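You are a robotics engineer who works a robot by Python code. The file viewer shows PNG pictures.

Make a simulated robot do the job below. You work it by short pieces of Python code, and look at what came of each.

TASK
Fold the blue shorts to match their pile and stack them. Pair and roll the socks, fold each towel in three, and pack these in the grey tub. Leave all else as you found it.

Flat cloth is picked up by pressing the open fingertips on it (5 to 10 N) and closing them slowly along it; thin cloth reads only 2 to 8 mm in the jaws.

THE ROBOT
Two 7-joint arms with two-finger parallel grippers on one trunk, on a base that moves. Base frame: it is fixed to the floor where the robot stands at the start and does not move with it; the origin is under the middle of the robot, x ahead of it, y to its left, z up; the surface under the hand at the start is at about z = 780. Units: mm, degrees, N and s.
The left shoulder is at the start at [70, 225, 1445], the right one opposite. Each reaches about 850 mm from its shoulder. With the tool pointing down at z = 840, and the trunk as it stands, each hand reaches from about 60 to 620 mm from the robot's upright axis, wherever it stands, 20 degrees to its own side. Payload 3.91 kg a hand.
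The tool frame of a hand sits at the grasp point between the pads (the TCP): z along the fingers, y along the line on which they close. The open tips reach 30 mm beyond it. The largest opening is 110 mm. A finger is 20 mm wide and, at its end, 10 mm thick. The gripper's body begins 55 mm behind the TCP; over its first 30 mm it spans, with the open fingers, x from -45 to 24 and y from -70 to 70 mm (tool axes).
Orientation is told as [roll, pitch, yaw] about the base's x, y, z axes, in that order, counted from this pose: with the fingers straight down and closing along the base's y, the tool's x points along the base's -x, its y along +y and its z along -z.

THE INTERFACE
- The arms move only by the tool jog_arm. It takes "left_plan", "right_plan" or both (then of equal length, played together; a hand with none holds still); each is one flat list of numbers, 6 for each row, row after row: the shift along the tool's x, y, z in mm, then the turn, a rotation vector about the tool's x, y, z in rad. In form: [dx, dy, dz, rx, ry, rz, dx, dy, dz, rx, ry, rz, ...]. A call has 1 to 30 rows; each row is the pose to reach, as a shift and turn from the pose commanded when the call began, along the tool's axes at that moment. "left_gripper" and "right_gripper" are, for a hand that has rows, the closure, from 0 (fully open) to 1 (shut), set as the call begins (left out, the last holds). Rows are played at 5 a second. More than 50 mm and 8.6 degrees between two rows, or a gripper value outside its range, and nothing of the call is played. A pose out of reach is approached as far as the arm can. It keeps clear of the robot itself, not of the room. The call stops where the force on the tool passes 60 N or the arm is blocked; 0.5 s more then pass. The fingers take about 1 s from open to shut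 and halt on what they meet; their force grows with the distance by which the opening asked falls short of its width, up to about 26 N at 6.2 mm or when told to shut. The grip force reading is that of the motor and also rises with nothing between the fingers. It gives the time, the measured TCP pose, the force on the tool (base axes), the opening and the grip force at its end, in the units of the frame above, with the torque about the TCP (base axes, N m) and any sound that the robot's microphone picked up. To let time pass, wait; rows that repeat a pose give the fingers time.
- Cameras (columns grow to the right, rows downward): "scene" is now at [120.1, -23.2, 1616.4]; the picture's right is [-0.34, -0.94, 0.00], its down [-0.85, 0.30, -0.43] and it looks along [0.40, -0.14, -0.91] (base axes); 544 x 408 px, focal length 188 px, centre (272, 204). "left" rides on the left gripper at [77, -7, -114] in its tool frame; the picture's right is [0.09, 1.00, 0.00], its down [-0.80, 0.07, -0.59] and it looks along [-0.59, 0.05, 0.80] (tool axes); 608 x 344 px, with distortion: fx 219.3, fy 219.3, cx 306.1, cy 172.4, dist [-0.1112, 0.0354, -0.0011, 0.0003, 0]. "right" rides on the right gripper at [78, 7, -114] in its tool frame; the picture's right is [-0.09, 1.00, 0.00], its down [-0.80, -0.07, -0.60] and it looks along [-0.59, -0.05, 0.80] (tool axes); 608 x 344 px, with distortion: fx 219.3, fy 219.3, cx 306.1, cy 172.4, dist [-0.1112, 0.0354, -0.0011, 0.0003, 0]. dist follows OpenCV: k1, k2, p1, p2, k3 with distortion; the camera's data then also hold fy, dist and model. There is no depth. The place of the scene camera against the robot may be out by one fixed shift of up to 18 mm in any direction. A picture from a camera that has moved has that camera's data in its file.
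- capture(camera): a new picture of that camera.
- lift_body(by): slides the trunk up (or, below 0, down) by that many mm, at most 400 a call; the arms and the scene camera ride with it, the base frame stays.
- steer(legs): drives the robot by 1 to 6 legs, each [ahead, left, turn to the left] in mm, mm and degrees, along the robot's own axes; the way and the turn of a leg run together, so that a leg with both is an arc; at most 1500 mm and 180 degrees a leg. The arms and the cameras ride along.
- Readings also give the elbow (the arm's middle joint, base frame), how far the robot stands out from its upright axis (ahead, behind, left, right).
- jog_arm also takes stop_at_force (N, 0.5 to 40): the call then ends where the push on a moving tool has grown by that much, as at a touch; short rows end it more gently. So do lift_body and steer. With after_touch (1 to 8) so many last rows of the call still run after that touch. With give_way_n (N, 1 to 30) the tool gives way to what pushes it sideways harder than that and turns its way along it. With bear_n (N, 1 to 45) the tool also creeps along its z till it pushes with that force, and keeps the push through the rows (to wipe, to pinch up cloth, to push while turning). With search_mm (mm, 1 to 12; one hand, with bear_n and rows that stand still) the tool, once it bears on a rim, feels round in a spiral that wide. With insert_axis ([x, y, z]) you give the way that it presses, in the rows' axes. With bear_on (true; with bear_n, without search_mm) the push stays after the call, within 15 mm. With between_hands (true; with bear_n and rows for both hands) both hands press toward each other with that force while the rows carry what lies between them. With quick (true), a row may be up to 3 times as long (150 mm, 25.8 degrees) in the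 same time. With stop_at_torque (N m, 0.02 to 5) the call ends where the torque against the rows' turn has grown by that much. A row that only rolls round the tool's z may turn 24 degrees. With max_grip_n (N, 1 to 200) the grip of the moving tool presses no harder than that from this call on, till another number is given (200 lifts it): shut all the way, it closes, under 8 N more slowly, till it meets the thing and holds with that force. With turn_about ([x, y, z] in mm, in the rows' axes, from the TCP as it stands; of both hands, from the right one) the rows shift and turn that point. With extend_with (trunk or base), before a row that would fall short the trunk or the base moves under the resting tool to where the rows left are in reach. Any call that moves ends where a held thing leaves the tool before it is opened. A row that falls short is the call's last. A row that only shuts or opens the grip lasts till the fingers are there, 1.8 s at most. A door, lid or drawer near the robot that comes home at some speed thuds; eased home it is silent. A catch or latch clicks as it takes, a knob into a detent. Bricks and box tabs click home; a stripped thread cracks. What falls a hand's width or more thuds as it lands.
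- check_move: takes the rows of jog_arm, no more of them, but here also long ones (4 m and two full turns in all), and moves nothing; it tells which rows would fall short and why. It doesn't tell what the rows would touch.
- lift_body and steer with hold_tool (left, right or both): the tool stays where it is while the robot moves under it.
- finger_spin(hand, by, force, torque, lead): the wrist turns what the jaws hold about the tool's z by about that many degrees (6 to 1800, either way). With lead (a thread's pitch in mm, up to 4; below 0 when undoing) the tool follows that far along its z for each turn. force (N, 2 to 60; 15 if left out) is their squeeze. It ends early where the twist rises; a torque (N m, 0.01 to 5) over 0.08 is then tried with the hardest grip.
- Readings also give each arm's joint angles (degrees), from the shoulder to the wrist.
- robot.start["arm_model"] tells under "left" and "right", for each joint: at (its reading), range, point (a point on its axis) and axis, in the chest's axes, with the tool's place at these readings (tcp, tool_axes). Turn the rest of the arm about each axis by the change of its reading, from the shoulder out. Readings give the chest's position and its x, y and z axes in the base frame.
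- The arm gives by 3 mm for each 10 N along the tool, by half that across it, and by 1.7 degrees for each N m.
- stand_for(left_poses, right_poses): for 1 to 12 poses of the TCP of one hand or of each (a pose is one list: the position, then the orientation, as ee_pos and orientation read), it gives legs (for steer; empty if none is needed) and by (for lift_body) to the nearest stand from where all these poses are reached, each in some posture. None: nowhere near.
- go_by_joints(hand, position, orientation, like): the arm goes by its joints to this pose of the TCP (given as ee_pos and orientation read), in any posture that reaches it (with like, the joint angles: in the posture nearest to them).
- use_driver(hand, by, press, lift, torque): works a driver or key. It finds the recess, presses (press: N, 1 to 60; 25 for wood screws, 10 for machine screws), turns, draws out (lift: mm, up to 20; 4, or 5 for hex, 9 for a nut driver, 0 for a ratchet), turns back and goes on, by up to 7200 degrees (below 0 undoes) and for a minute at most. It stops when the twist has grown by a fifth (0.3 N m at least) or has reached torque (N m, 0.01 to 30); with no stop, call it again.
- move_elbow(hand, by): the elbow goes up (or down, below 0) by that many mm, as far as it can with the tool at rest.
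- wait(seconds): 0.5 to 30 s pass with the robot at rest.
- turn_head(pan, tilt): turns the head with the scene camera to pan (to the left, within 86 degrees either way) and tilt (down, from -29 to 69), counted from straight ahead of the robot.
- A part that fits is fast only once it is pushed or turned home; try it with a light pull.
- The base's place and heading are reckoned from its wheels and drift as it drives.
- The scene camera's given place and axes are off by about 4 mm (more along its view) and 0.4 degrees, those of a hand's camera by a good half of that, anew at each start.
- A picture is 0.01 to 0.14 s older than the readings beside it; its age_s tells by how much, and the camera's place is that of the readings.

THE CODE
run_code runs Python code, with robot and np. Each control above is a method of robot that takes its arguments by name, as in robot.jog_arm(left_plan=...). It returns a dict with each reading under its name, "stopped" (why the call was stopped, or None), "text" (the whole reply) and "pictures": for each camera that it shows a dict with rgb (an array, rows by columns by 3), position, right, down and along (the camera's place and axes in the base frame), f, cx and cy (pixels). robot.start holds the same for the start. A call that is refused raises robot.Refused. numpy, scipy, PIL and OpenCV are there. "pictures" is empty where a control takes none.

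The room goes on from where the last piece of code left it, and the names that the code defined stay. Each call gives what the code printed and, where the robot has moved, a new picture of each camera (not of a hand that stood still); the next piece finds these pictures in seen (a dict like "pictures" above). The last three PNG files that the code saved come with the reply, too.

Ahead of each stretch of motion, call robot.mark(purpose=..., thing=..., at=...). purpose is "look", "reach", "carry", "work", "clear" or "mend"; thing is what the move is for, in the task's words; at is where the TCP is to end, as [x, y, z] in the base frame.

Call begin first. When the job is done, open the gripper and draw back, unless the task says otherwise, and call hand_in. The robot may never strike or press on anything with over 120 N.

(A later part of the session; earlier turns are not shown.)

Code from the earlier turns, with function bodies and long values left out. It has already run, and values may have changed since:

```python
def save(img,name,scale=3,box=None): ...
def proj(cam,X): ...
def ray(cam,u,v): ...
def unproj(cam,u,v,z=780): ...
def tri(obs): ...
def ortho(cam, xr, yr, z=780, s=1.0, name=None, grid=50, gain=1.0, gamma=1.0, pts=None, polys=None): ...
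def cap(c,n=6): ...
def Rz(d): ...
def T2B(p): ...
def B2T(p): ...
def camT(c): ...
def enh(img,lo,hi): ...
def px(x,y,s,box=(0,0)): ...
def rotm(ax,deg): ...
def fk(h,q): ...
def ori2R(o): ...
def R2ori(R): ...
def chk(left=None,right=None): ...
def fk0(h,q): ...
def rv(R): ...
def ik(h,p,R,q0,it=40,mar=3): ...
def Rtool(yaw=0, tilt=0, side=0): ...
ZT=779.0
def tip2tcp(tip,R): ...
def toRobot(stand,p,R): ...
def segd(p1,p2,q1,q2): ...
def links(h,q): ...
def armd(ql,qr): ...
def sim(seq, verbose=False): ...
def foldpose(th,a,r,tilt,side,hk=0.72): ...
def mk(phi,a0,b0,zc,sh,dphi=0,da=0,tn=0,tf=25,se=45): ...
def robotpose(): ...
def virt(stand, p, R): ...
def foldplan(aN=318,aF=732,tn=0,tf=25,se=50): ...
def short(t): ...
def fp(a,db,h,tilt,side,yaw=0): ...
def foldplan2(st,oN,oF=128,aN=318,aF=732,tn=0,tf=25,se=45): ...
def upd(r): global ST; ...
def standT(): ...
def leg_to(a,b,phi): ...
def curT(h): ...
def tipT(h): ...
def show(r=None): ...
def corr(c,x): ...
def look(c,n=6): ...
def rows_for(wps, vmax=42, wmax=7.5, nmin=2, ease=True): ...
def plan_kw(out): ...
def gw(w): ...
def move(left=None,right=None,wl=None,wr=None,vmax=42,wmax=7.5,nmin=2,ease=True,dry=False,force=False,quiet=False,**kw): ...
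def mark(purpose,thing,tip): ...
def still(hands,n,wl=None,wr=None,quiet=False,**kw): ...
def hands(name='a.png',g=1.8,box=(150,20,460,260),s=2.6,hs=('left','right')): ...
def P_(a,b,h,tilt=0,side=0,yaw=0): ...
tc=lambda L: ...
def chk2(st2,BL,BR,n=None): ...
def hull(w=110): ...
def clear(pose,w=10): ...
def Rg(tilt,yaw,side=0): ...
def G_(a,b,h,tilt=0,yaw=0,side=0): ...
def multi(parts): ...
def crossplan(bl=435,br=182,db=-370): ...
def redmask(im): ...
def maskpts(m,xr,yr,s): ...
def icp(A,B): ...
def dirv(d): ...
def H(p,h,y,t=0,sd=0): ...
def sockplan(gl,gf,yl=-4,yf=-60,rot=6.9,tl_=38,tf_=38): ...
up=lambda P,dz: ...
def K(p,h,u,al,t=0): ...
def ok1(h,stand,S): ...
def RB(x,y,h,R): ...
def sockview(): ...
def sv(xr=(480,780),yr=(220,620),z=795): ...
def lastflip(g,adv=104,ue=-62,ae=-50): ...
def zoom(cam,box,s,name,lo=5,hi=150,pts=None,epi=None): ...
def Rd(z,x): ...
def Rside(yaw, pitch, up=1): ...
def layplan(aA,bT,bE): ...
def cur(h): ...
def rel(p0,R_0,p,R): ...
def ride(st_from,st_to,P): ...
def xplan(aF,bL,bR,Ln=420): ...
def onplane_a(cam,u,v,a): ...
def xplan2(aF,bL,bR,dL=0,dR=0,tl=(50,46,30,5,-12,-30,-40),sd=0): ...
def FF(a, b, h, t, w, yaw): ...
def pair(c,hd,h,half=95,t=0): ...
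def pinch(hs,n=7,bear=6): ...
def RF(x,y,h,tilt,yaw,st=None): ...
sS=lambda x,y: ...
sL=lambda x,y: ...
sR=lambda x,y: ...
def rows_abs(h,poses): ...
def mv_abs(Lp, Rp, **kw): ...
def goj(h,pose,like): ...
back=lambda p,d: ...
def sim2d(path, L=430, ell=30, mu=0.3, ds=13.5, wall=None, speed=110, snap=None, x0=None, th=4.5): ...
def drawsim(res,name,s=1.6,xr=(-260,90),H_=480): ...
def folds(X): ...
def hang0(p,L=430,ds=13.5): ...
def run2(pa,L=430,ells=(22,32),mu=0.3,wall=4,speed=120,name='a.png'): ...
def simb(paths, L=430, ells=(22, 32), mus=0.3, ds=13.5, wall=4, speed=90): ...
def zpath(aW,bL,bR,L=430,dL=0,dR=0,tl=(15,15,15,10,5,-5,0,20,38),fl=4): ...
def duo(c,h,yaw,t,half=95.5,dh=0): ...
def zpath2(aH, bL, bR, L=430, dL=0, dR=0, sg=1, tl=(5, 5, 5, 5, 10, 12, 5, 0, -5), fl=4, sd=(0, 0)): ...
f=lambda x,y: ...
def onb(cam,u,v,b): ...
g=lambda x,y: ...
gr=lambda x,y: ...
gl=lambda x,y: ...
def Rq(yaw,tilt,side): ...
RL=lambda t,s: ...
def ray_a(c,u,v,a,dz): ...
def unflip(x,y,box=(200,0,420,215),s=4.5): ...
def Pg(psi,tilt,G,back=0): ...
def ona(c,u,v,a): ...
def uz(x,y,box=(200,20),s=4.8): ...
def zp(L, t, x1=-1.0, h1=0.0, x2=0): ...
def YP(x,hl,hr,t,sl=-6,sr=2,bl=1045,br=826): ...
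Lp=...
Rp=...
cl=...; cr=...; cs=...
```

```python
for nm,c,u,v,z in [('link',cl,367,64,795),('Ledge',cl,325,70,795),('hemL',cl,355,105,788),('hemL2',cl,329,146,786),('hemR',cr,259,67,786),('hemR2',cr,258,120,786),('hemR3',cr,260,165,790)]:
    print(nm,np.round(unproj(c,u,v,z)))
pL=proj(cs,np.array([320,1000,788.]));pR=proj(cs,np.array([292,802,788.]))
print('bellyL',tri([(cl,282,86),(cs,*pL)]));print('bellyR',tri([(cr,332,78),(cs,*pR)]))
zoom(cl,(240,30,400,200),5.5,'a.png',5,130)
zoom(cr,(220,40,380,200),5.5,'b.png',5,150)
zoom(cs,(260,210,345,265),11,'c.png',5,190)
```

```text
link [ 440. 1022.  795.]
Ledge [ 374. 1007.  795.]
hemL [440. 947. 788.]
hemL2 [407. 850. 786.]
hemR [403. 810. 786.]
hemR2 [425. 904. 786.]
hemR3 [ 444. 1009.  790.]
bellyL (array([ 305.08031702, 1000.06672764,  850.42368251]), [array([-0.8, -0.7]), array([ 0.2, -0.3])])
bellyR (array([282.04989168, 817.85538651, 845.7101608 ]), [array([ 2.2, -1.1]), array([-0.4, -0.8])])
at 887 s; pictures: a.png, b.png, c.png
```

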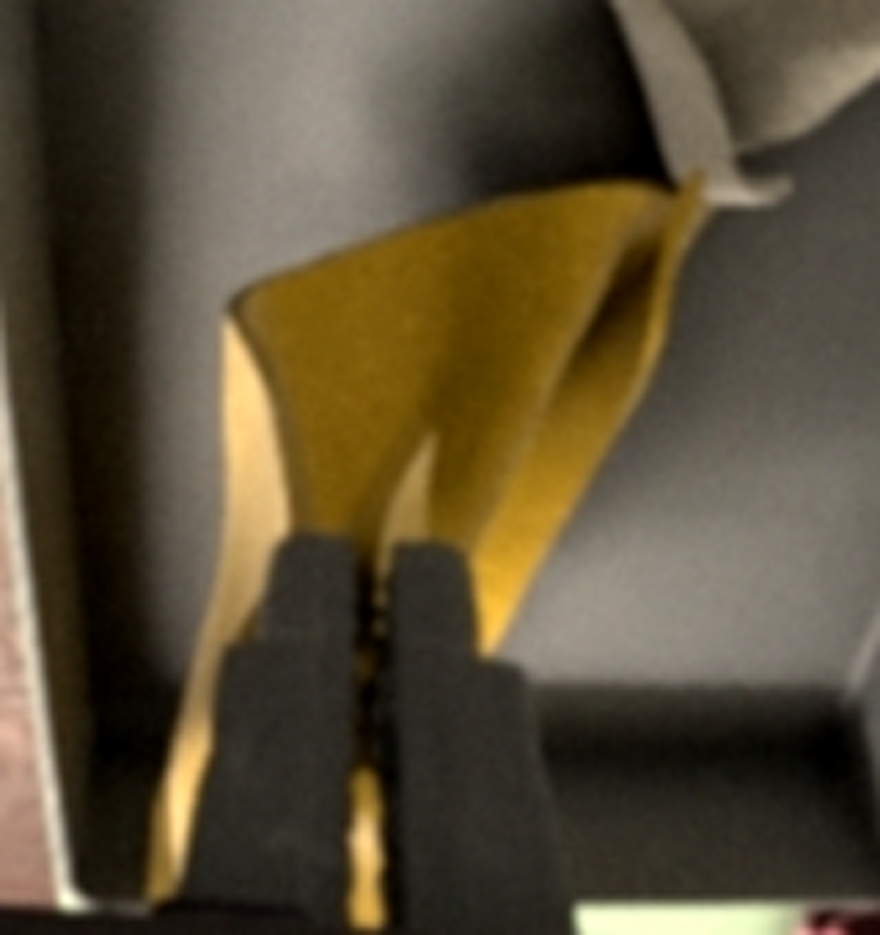

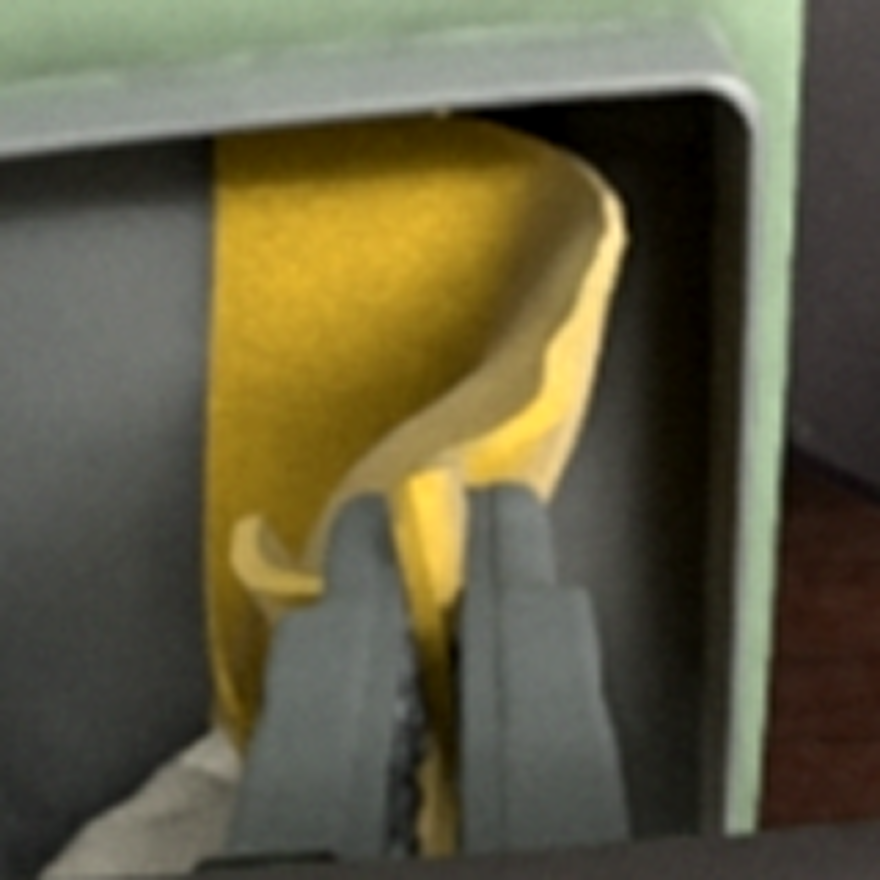

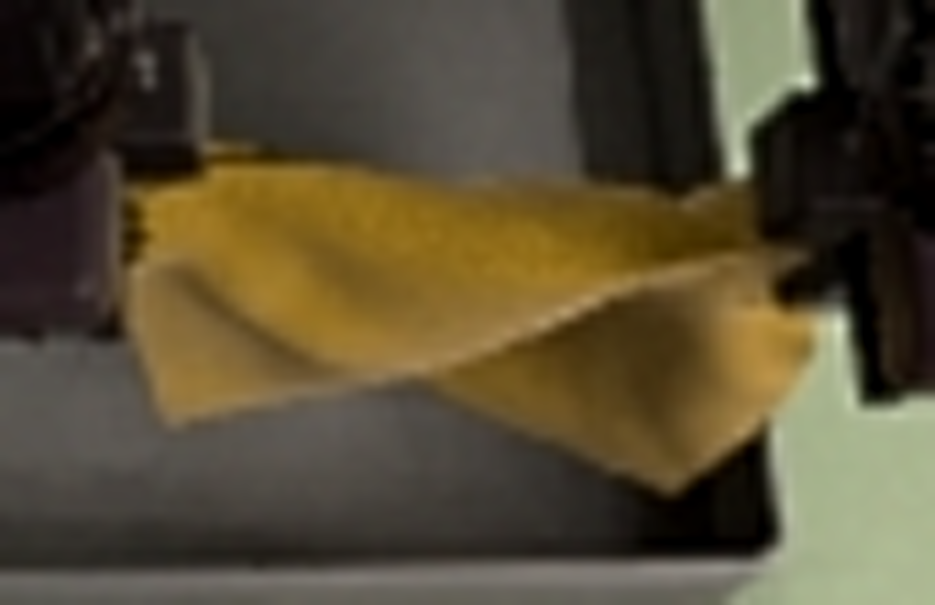

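```python
def YQ(x,hl,hr,t,yaw=9,sl=-6,sr=2,cL=(450,1010),cR=(414,798)):
    d=np.array([np.cos(np.radians(-yaw)),np.sin(np.radians(-yaw))])
    return (list(np.array(cL)+x*d)+[ZT+hl],Rz(-yaw)@Rg(t,-90,sl)),(list(np.array(cR)+x*d)+[ZT+hr],Rz(-yaw)@Rg(t,90,sr))
w=YQ(-122,246,222,4,cL=(450,1016),cR=(414,804));print(w[0][0],w[1][0])
mark('work','yellow towel',w[1][0])
r=move(left=[w[0]],right=[w[1]],vmax=12)
cs=look('scene',8);cl=look('left',8);cr=look('right',8)
zoom(cl,(240,30,400,200),4.5,'a.png',5,130)
zoom(cr,(220,40,380,200),4.5,'b.png',5,150)
zoom(cs,(260,210,345,265),10,'c.png',5,190)
```

```text
[np.float64(329.5020224473932), np.float64(1035.0850047349081), 1025.0] [np.float64(293.5020224473932), np.float64(823.0850047349081), 1001.0]
t 888.2 stand [-2.2900e+01  1.0142e+03 -3.0000e-01  1.4393e+03]
 left tip [ 329.8 1035.2 1025.3] ori [  4.1  -5.7 -99.4] F [ 0.9 -2.4 -0.3] w 3.1 gf 26.5 q [  86   23 -111  114  -64  -15   79]
 right tip [ 293.2  823.2 1001.1] ori [-4.  -2.2 81. ] F [ 4.   1.8 -0.9] w 5.3 gf 26.3 q [  88   54 -122  128  -59  -25   78]
 left joints allow a turn about the tool's z of: [270.0, -100.0] | right joints allow a turn about the tool's z of: [100.0, -250.0] | stops so far: 1
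at 889 s; pictures: scene, right, left, a.png, b.png, c.png
```

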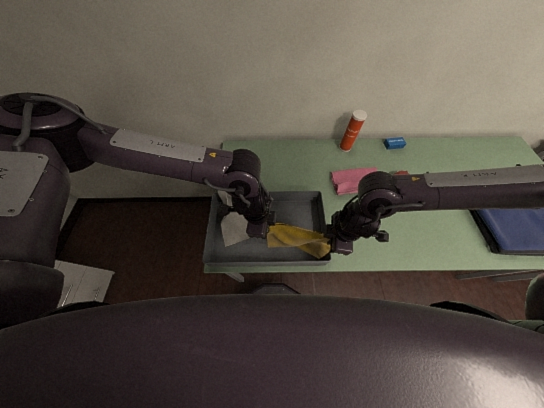

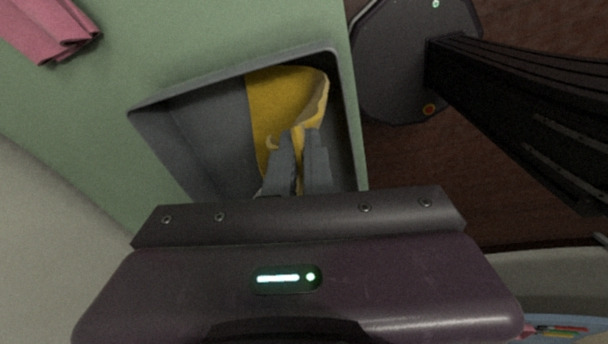

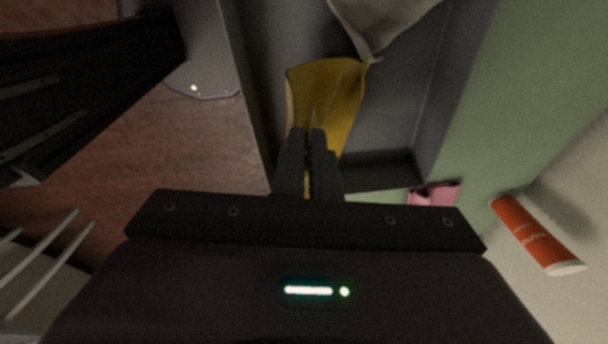

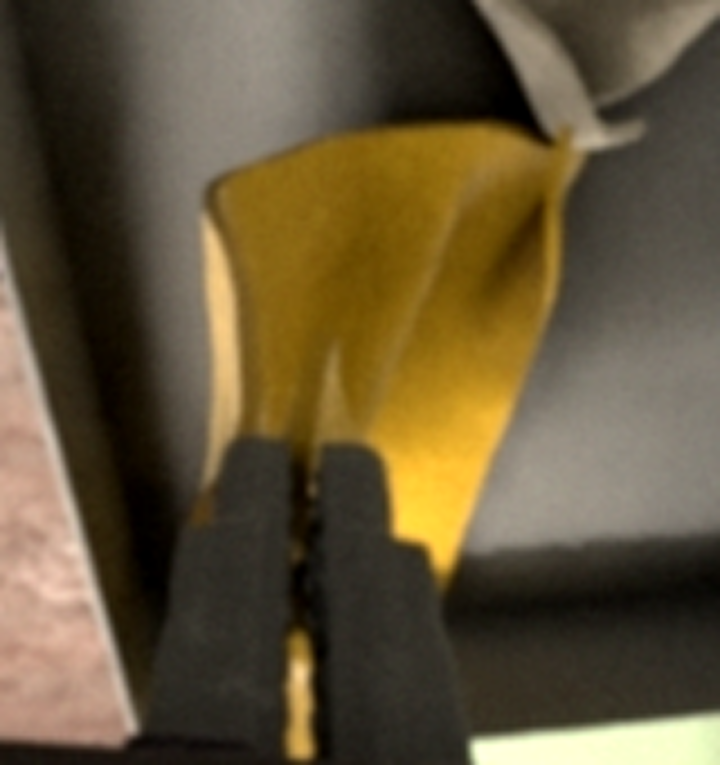

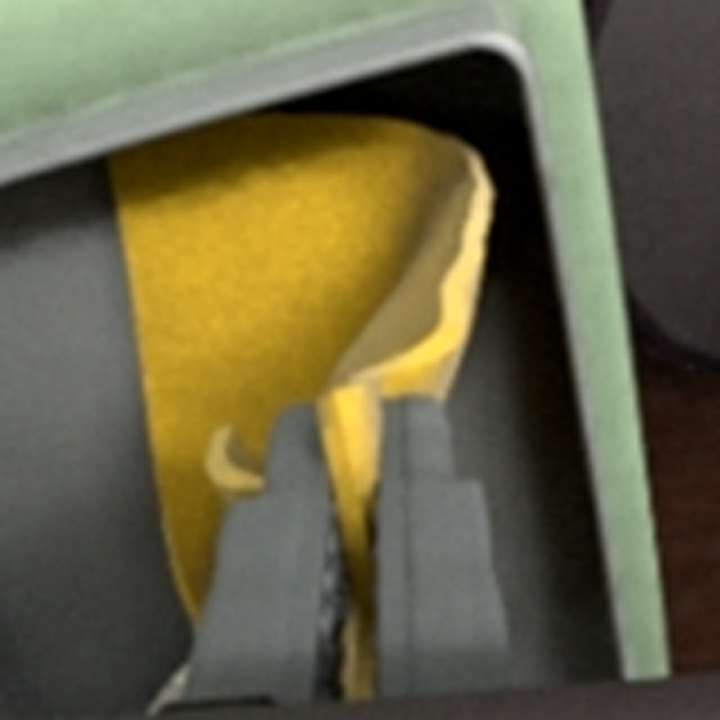

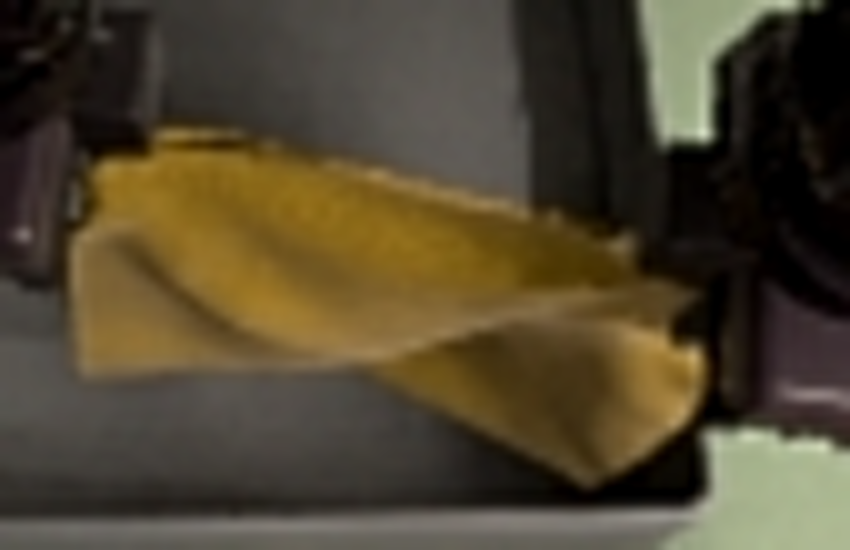

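```python
kw=dict(cL=(450,1016),cR=(410,806))
W=[YQ(-116,216,196,3,**kw),YQ(-84,188,170,2,**kw),YQ(-4,130,112,-4,sl=-4,sr=0,**kw),YQ(6,110,92,0,sl=-4,sr=0,**kw)]
Lp=[w[0] for w in W];Rp=[w[1] for w in W];print(np.round(Rp[-1][0]))
if move(left=Lp,right=Rp,dry=True):
    mark('work','yellow towel',Rp[-1][0])
    r=move(left=Lp,right=Rp,vmax=16)
    cs=look('scene',8);cl=look('left',8);cr=look('right',8)
    ortho(cs,(220,560),(740,1200),790,2.3,'a.png',50,1.4)
    hands('b.png',1.7,(150,0,460,220),2.5)
```

```text
[416. 805. 871.]
rows 6 every row is in reach
t 892.2 stand [-2.2900e+01  1.0142e+03 -3.0000e-01  1.4393e+03]
 left tip [ 455.2 1014.   888.3] ori [ -0.3  -4.1 -99. ] F [ 0.1 -0.6 -1.7] w 3.1 gf 26.1 q [  74    3 -120   62  -53    1   54]
 right tip [416.1 804.4 870.4] ori [ 0.2  0.2 80.9] F [1.  0.3 0.6] w 5.3 gf 25.9 q [  75   34 -124   84  -47   -8   59]
 left joints allow a turn about the tool's z of: [240.0, -230.0] | right joints allow a turn about the tool's z of: [130.0, -240.0] | stops so far: 1
at 893 s; pictures: scene, right, left, a.png, b.png
```

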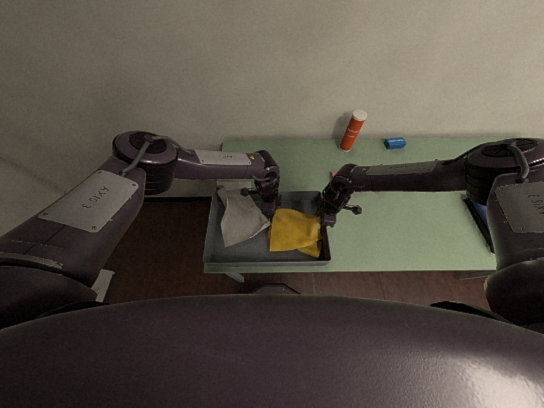

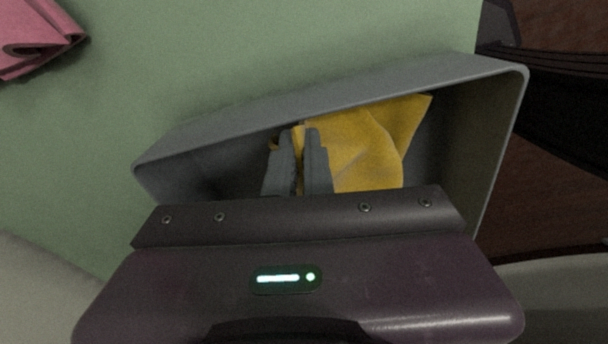

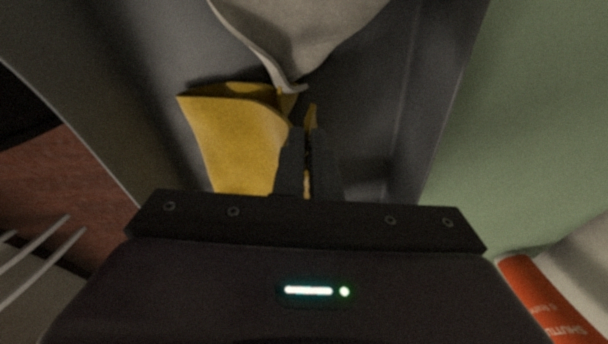

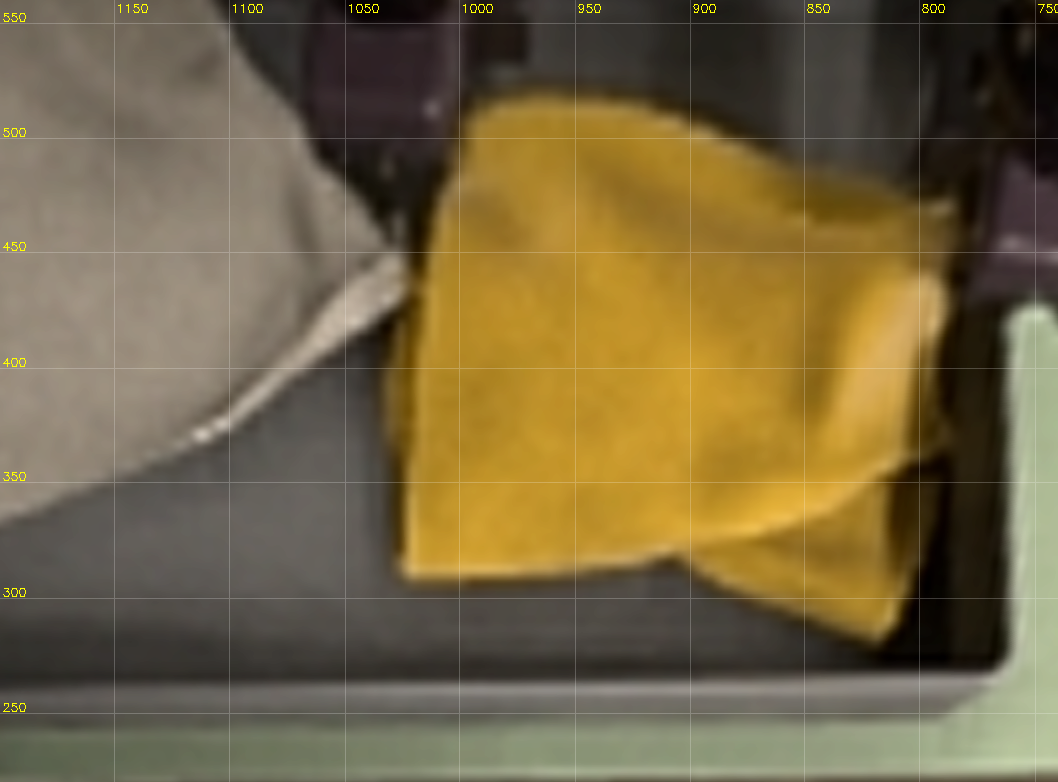

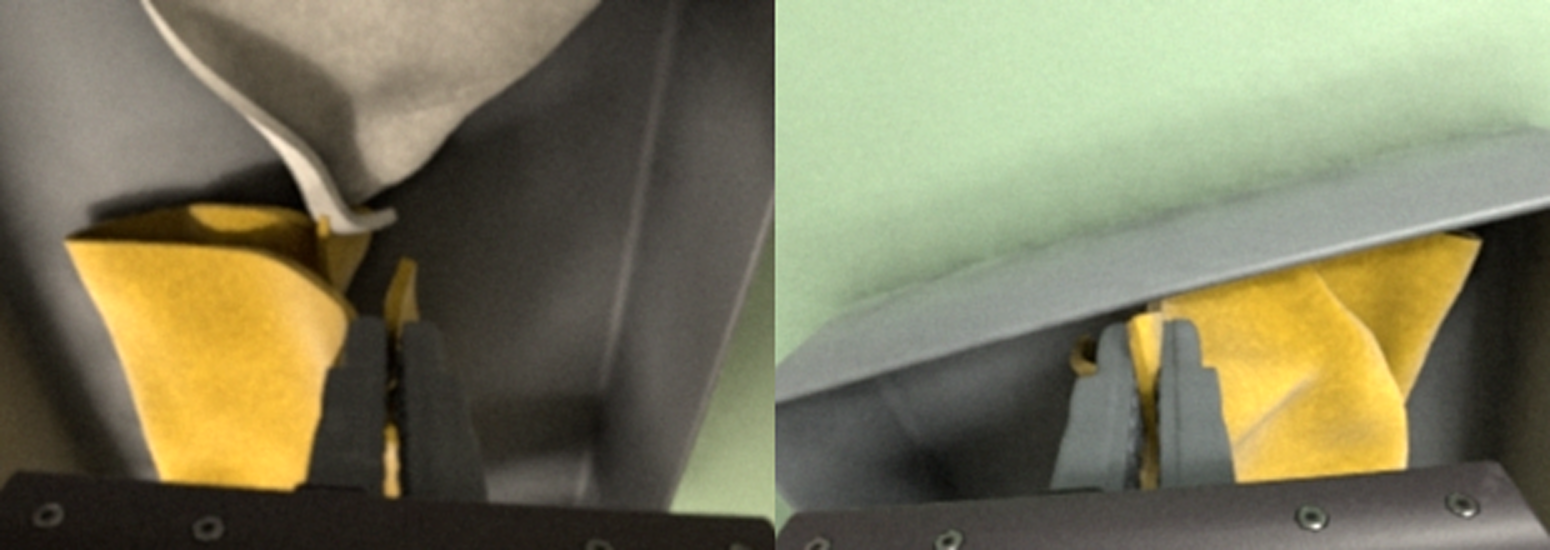

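```python
Lp=[([468,1026,ZT+112],Rz(-3)@Rg(-5,-90,-4))];Rp=[([475,812,ZT+104],Rz(-3)@Rg(-10,90,0))]
mark('work','yellow towel',Rp[-1][0])
r=move(left=Lp,right=Rp,vmax=12)
cs=look('scene',8);cl=look('left',8);cr=look('right',8)
ortho(cs,(220,560),(740,1200),790,2.3,'a.png',50,1.4)
hands('b.png',1.7,(150,0,520,220),2.1)
```

```text
t 894.8 stand [-2.2900e+01  1.0142e+03 -3.0000e-01  1.4393e+03]
 left tip [ 468.1 1026.1  891.4] ori [ -4.8  -3.8 -93. ] F [-1.1 -0.2  0.1] w 3.1 gf 26.2 q [  73    2 -118   54  -56    8   54]
 right tip [475. 812. 883.] ori [ 9.7 -0.2 86.8] F [ 0.8  2.2 -0.4] w 5.3 gf 26.3 q [  75   20 -123   58  -56   14   46]
 left joints allow a turn about the tool's z of: [250.0, -200.0] | right joints allow a turn about the tool's z of: [150.0, -230.0] | stops so far: 1
at 895 s; pictures: scene, right, left, a.png, b.png
```

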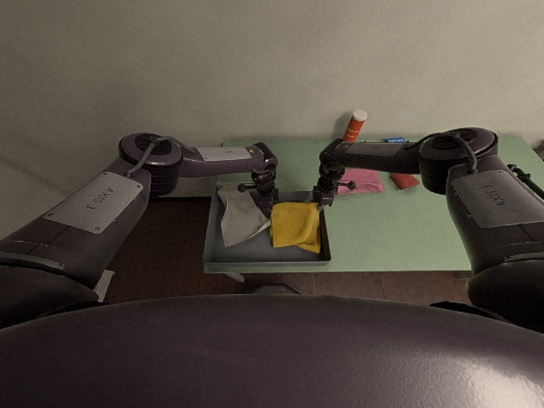

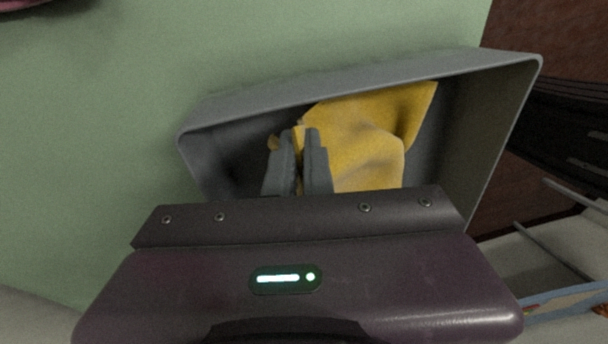

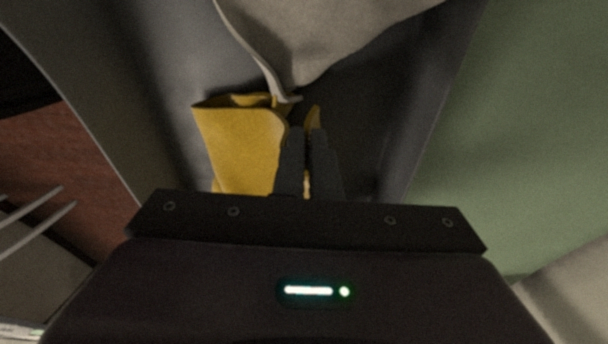

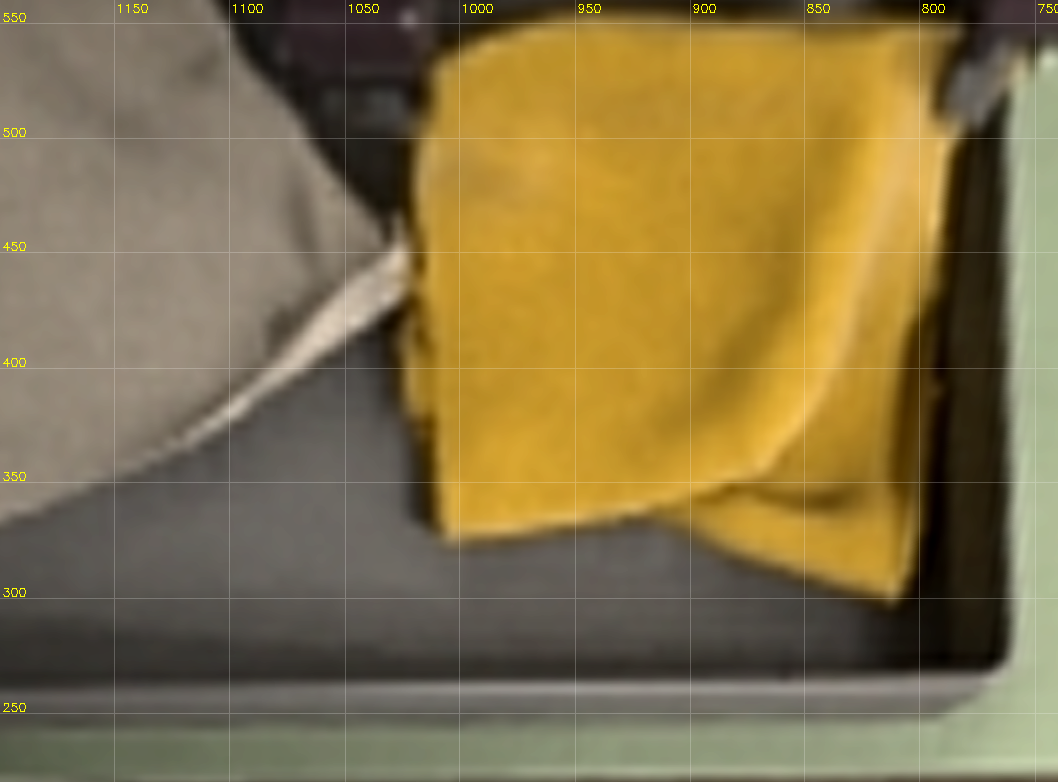

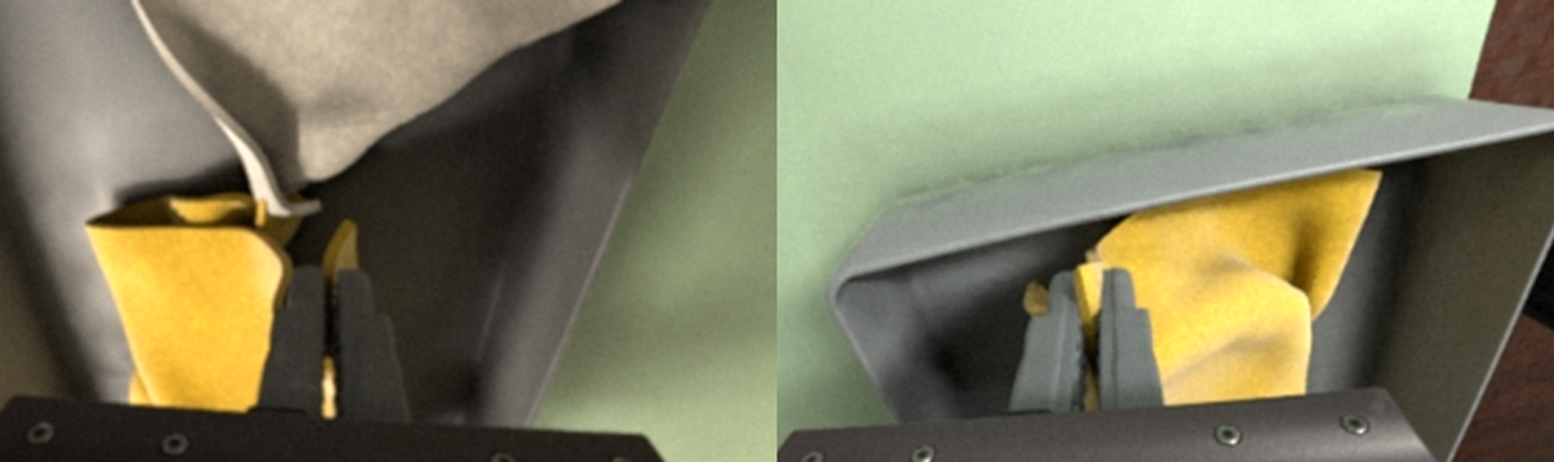

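```python
Lp=[G_(450,1038,240,2,-90,-6),G_(495,1045,368,8,-90,-10)]
Rp=[G_(450,822,226,2,90,2),G_(490,827,352,8,90,6)]
if move(left=Lp,right=Rp,dry=True):
    mark('mend','yellow towel',Rp[-1][0])
    r=move(left=Lp,right=Rp,vmax=26)
    cs=look('scene',8);cl=look('left',8);cr=look('right',8)
    zoom(cs,(215,150,355,265),7,'a.png',5,190)
    hands('b.png',1.7,(150,0,460,220),2.5)
```

```text
rows 8 every row is in reach
t 897.8 stand [-2.2900e+01  1.0142e+03 -3.0000e-01  1.4395e+03]
 left tip [ 495.1 1046.8 1147.2] ori [  8.  -10.1 -91.1] F [-1.4 -1.7 -0.8] w 3.1 gf 26.3 q [  98   26 -102   96  -69    3   70]
 right tip [ 489.6  828.1 1131.4] ori [-7.9 -5.6 91.1] F [ 1.1 -1.8 -4.8] w 5.3 gf 26.2 q [ 106   45 -113  104  -66    4   57]
 left joints allow a turn about the tool's z of: [260.0, -110.0] | right joints allow a turn about the tool's z of: [120.0, -240.0] | stops so far: 1
at 901 s; pictures: scene, right, left, a.png, b.png
```

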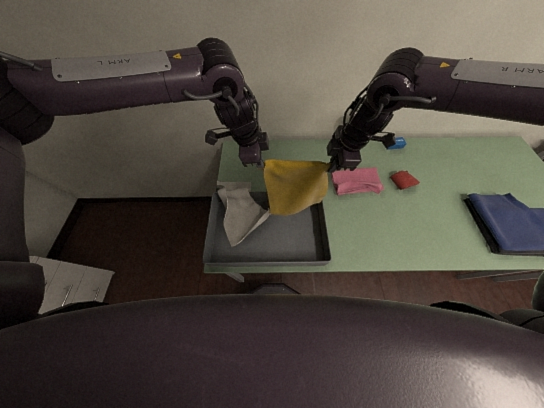

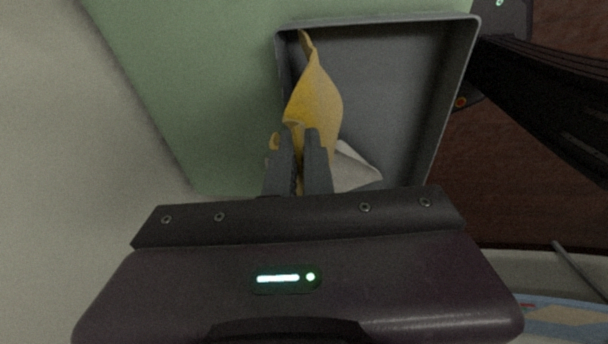

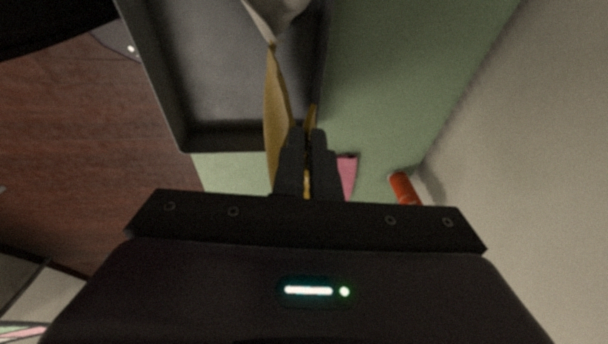

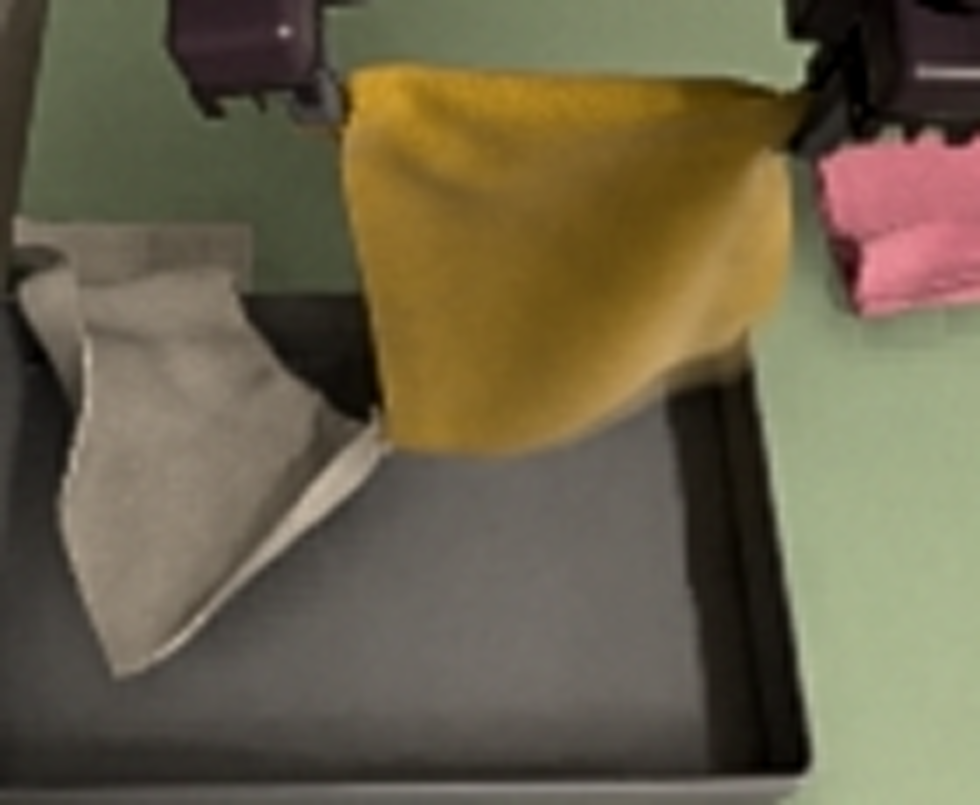

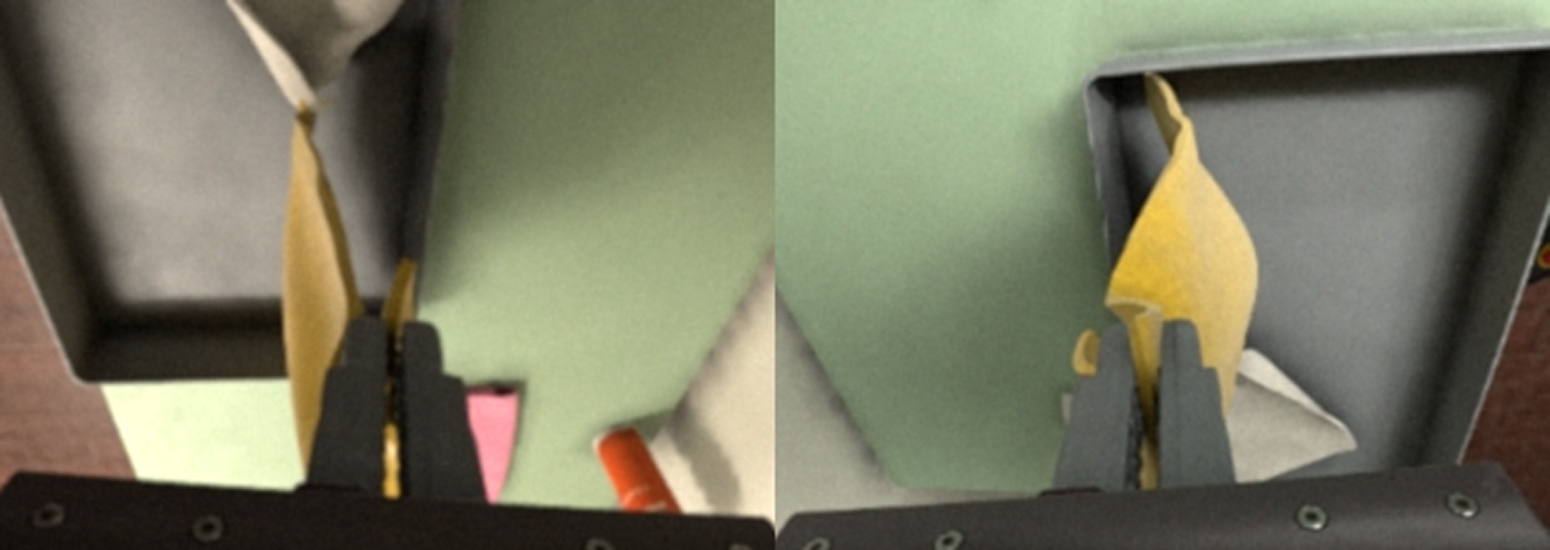

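```python
print(tri([(cl,272,43),(cs,215+385/7-.5,150+435/7-.5)]),tri([(cr,300,30),(cs,215+745/7-.5,150+372/7-.5)]))
Lp=[G_(470,1054,354,8,-90,-10),G_(438,1052,326,8,-90,-10),G_(400,1047,290,7,-90,-9),G_(358,1042,238,6,-90,-8)]
Rp=[G_(432,840,346,8,90,6),G_(408,837,318,8,90,6),G_(378,831,274,7,90,5),G_(343,825,214,6,90,4)]
if move(left=Lp,right=Rp,dry=True):
    mark('work','yellow towel',Rp[-1][0])
    r=move(left=Lp,right=Rp,vmax=18)
    cs=look('scene',8);cl=look('left',8);cr=look('right',8)
    zoom(cs,(240,195,350,265),9,'a.png',5,190)
    hands('b.png',1.7,(150,0,460,220),2.5)
```

```text
(array([ 472.15930135, 1025.88302307,  842.86483875]), [array([0.6, 1.2]), array([-0.4,  0.3])]) (array([522.79963895, 789.42444721, 846.44316622]), [array([ 2.4, -2.9]), array([-0.9, -1. ])])
rows 7 every row is in reach
t 904.0 stand [-2.2900e+01  1.0142e+03 -3.0000e-01  1.4385e+03]
 left tip [ 357.8 1042.1 1016.6] ori [  6.4  -7.9 -91.2] F [ 0.7 -1.5 -1.8] w 3.1 gf 25.4 q [  84   26 -110  112  -61  -19   81]
 right tip [343.2 824.6 992.2] ori [-5.8 -4.2 90.5] F [ 0.9 -1.1  0.4] w 5.3 gf 25.9 q [  90   52 -124  121  -53  -20   61]
 left joints allow a turn about the tool's z of: [270.0, -100.0] | right joints allow a turn about the tool's z of: [110.0, -240.0] | stops so far: 1
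at 905 s; pictures: scene, right, left, a.png, b.png
```

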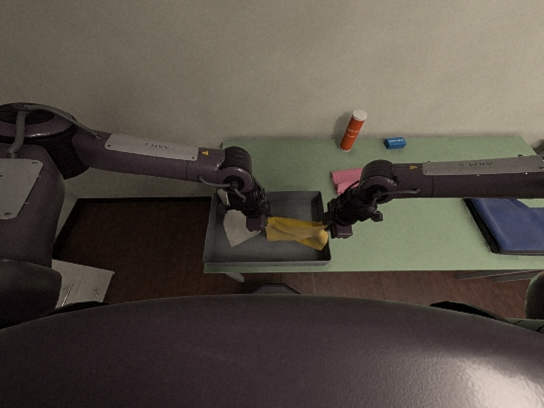

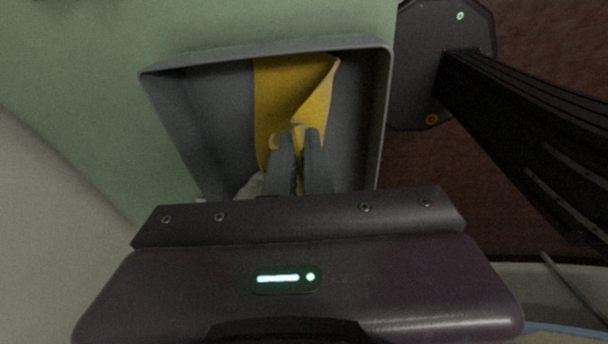

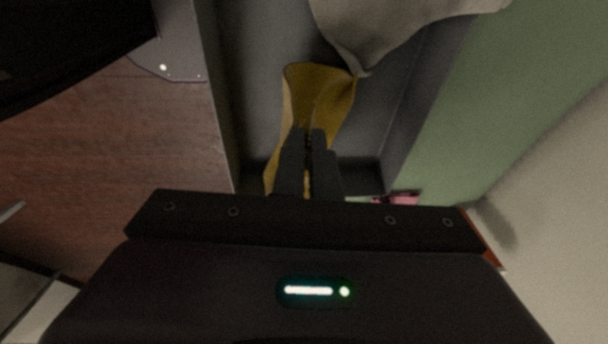

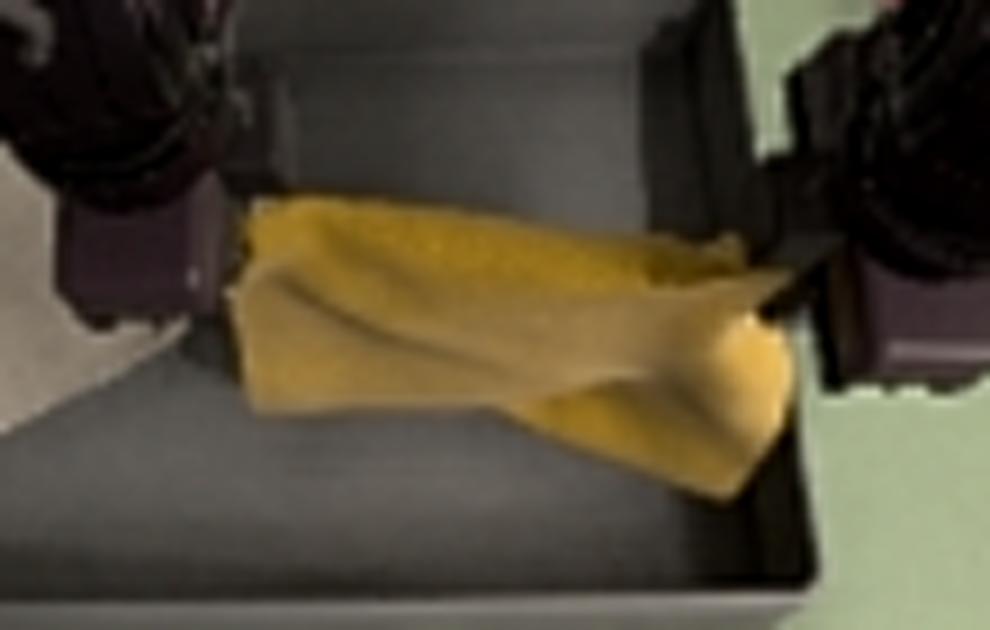

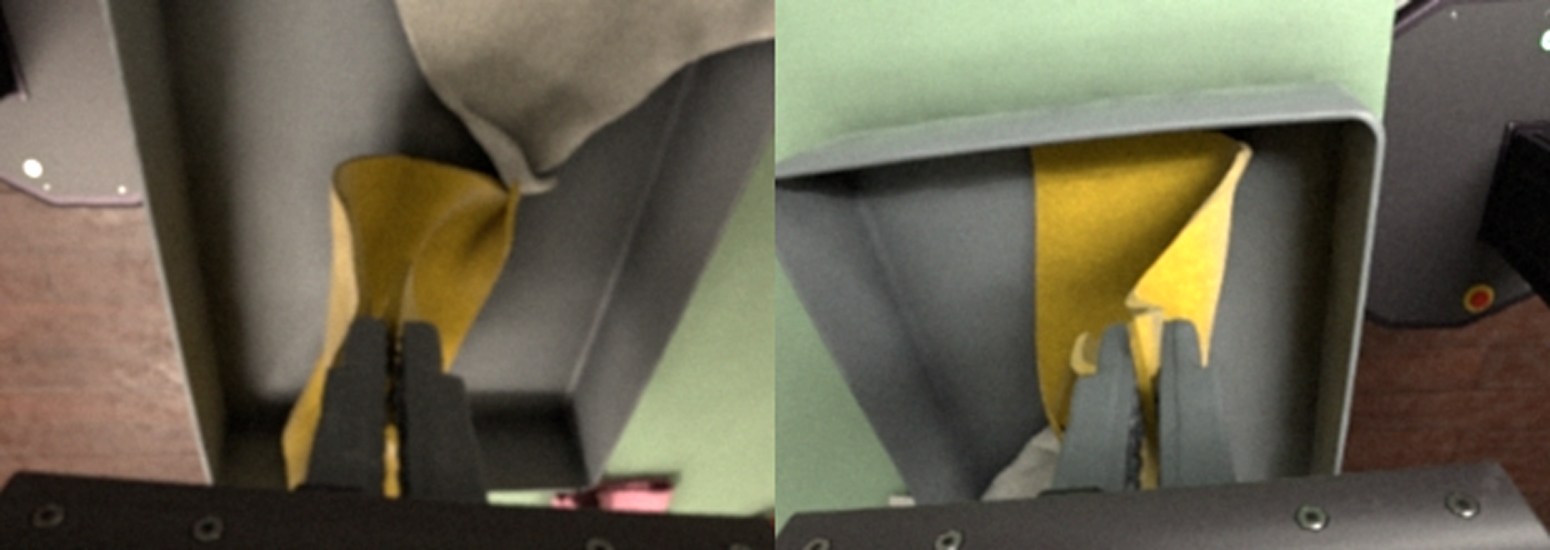

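```python
Lp=[G_(315,1042,190,5,-90,-6),G_(272,1040,150,4,-90,-5)]
Rp=[G_(305,825,165,5,90,3),G_(266,824,118,4,90,2)]
if move(left=Lp,right=Rp,dry=True):
    mark('work','yellow towel',Rp[-1][0])
    r=move(left=Lp,right=Rp,vmax=16)
    cs=look('scene',8);cl=look('left',8);cr=look('right',8)
    ortho(cs,(220,560),(740,1200),790,2.3,'a.png',50,1.4)
    hands('b.png',1.7,(150,0,460,220),2.5)
```

```text
rows 4 every row is in reach
t 907.1 stand [-2.2900e+01  1.0142e+03 -3.0000e-01  1.4391e+03]
 left tip [ 271.8 1038.7  929.4] ori [  3.8  -4.9 -89.9] F [ 1.4 -0.5 -0.2] w 3.1 gf 25.9 q [  72   20 -118  110  -56  -30   85]
 right tip [266.4 824.1 897.2] ori [-4.6 -2.  90. ] F [ 1.2  0.2 -0.2] w 5.3 gf 26.3 q [  69   50 -124  116  -42  -35   54]
 left joints allow a turn about the tool's z of: [270.0, -100.0] | right joints allow a turn about the tool's z of: [130.0, -240.0] | stops so far: 1
at 908 s; pictures: scene, right, left, a.png, b.png
```

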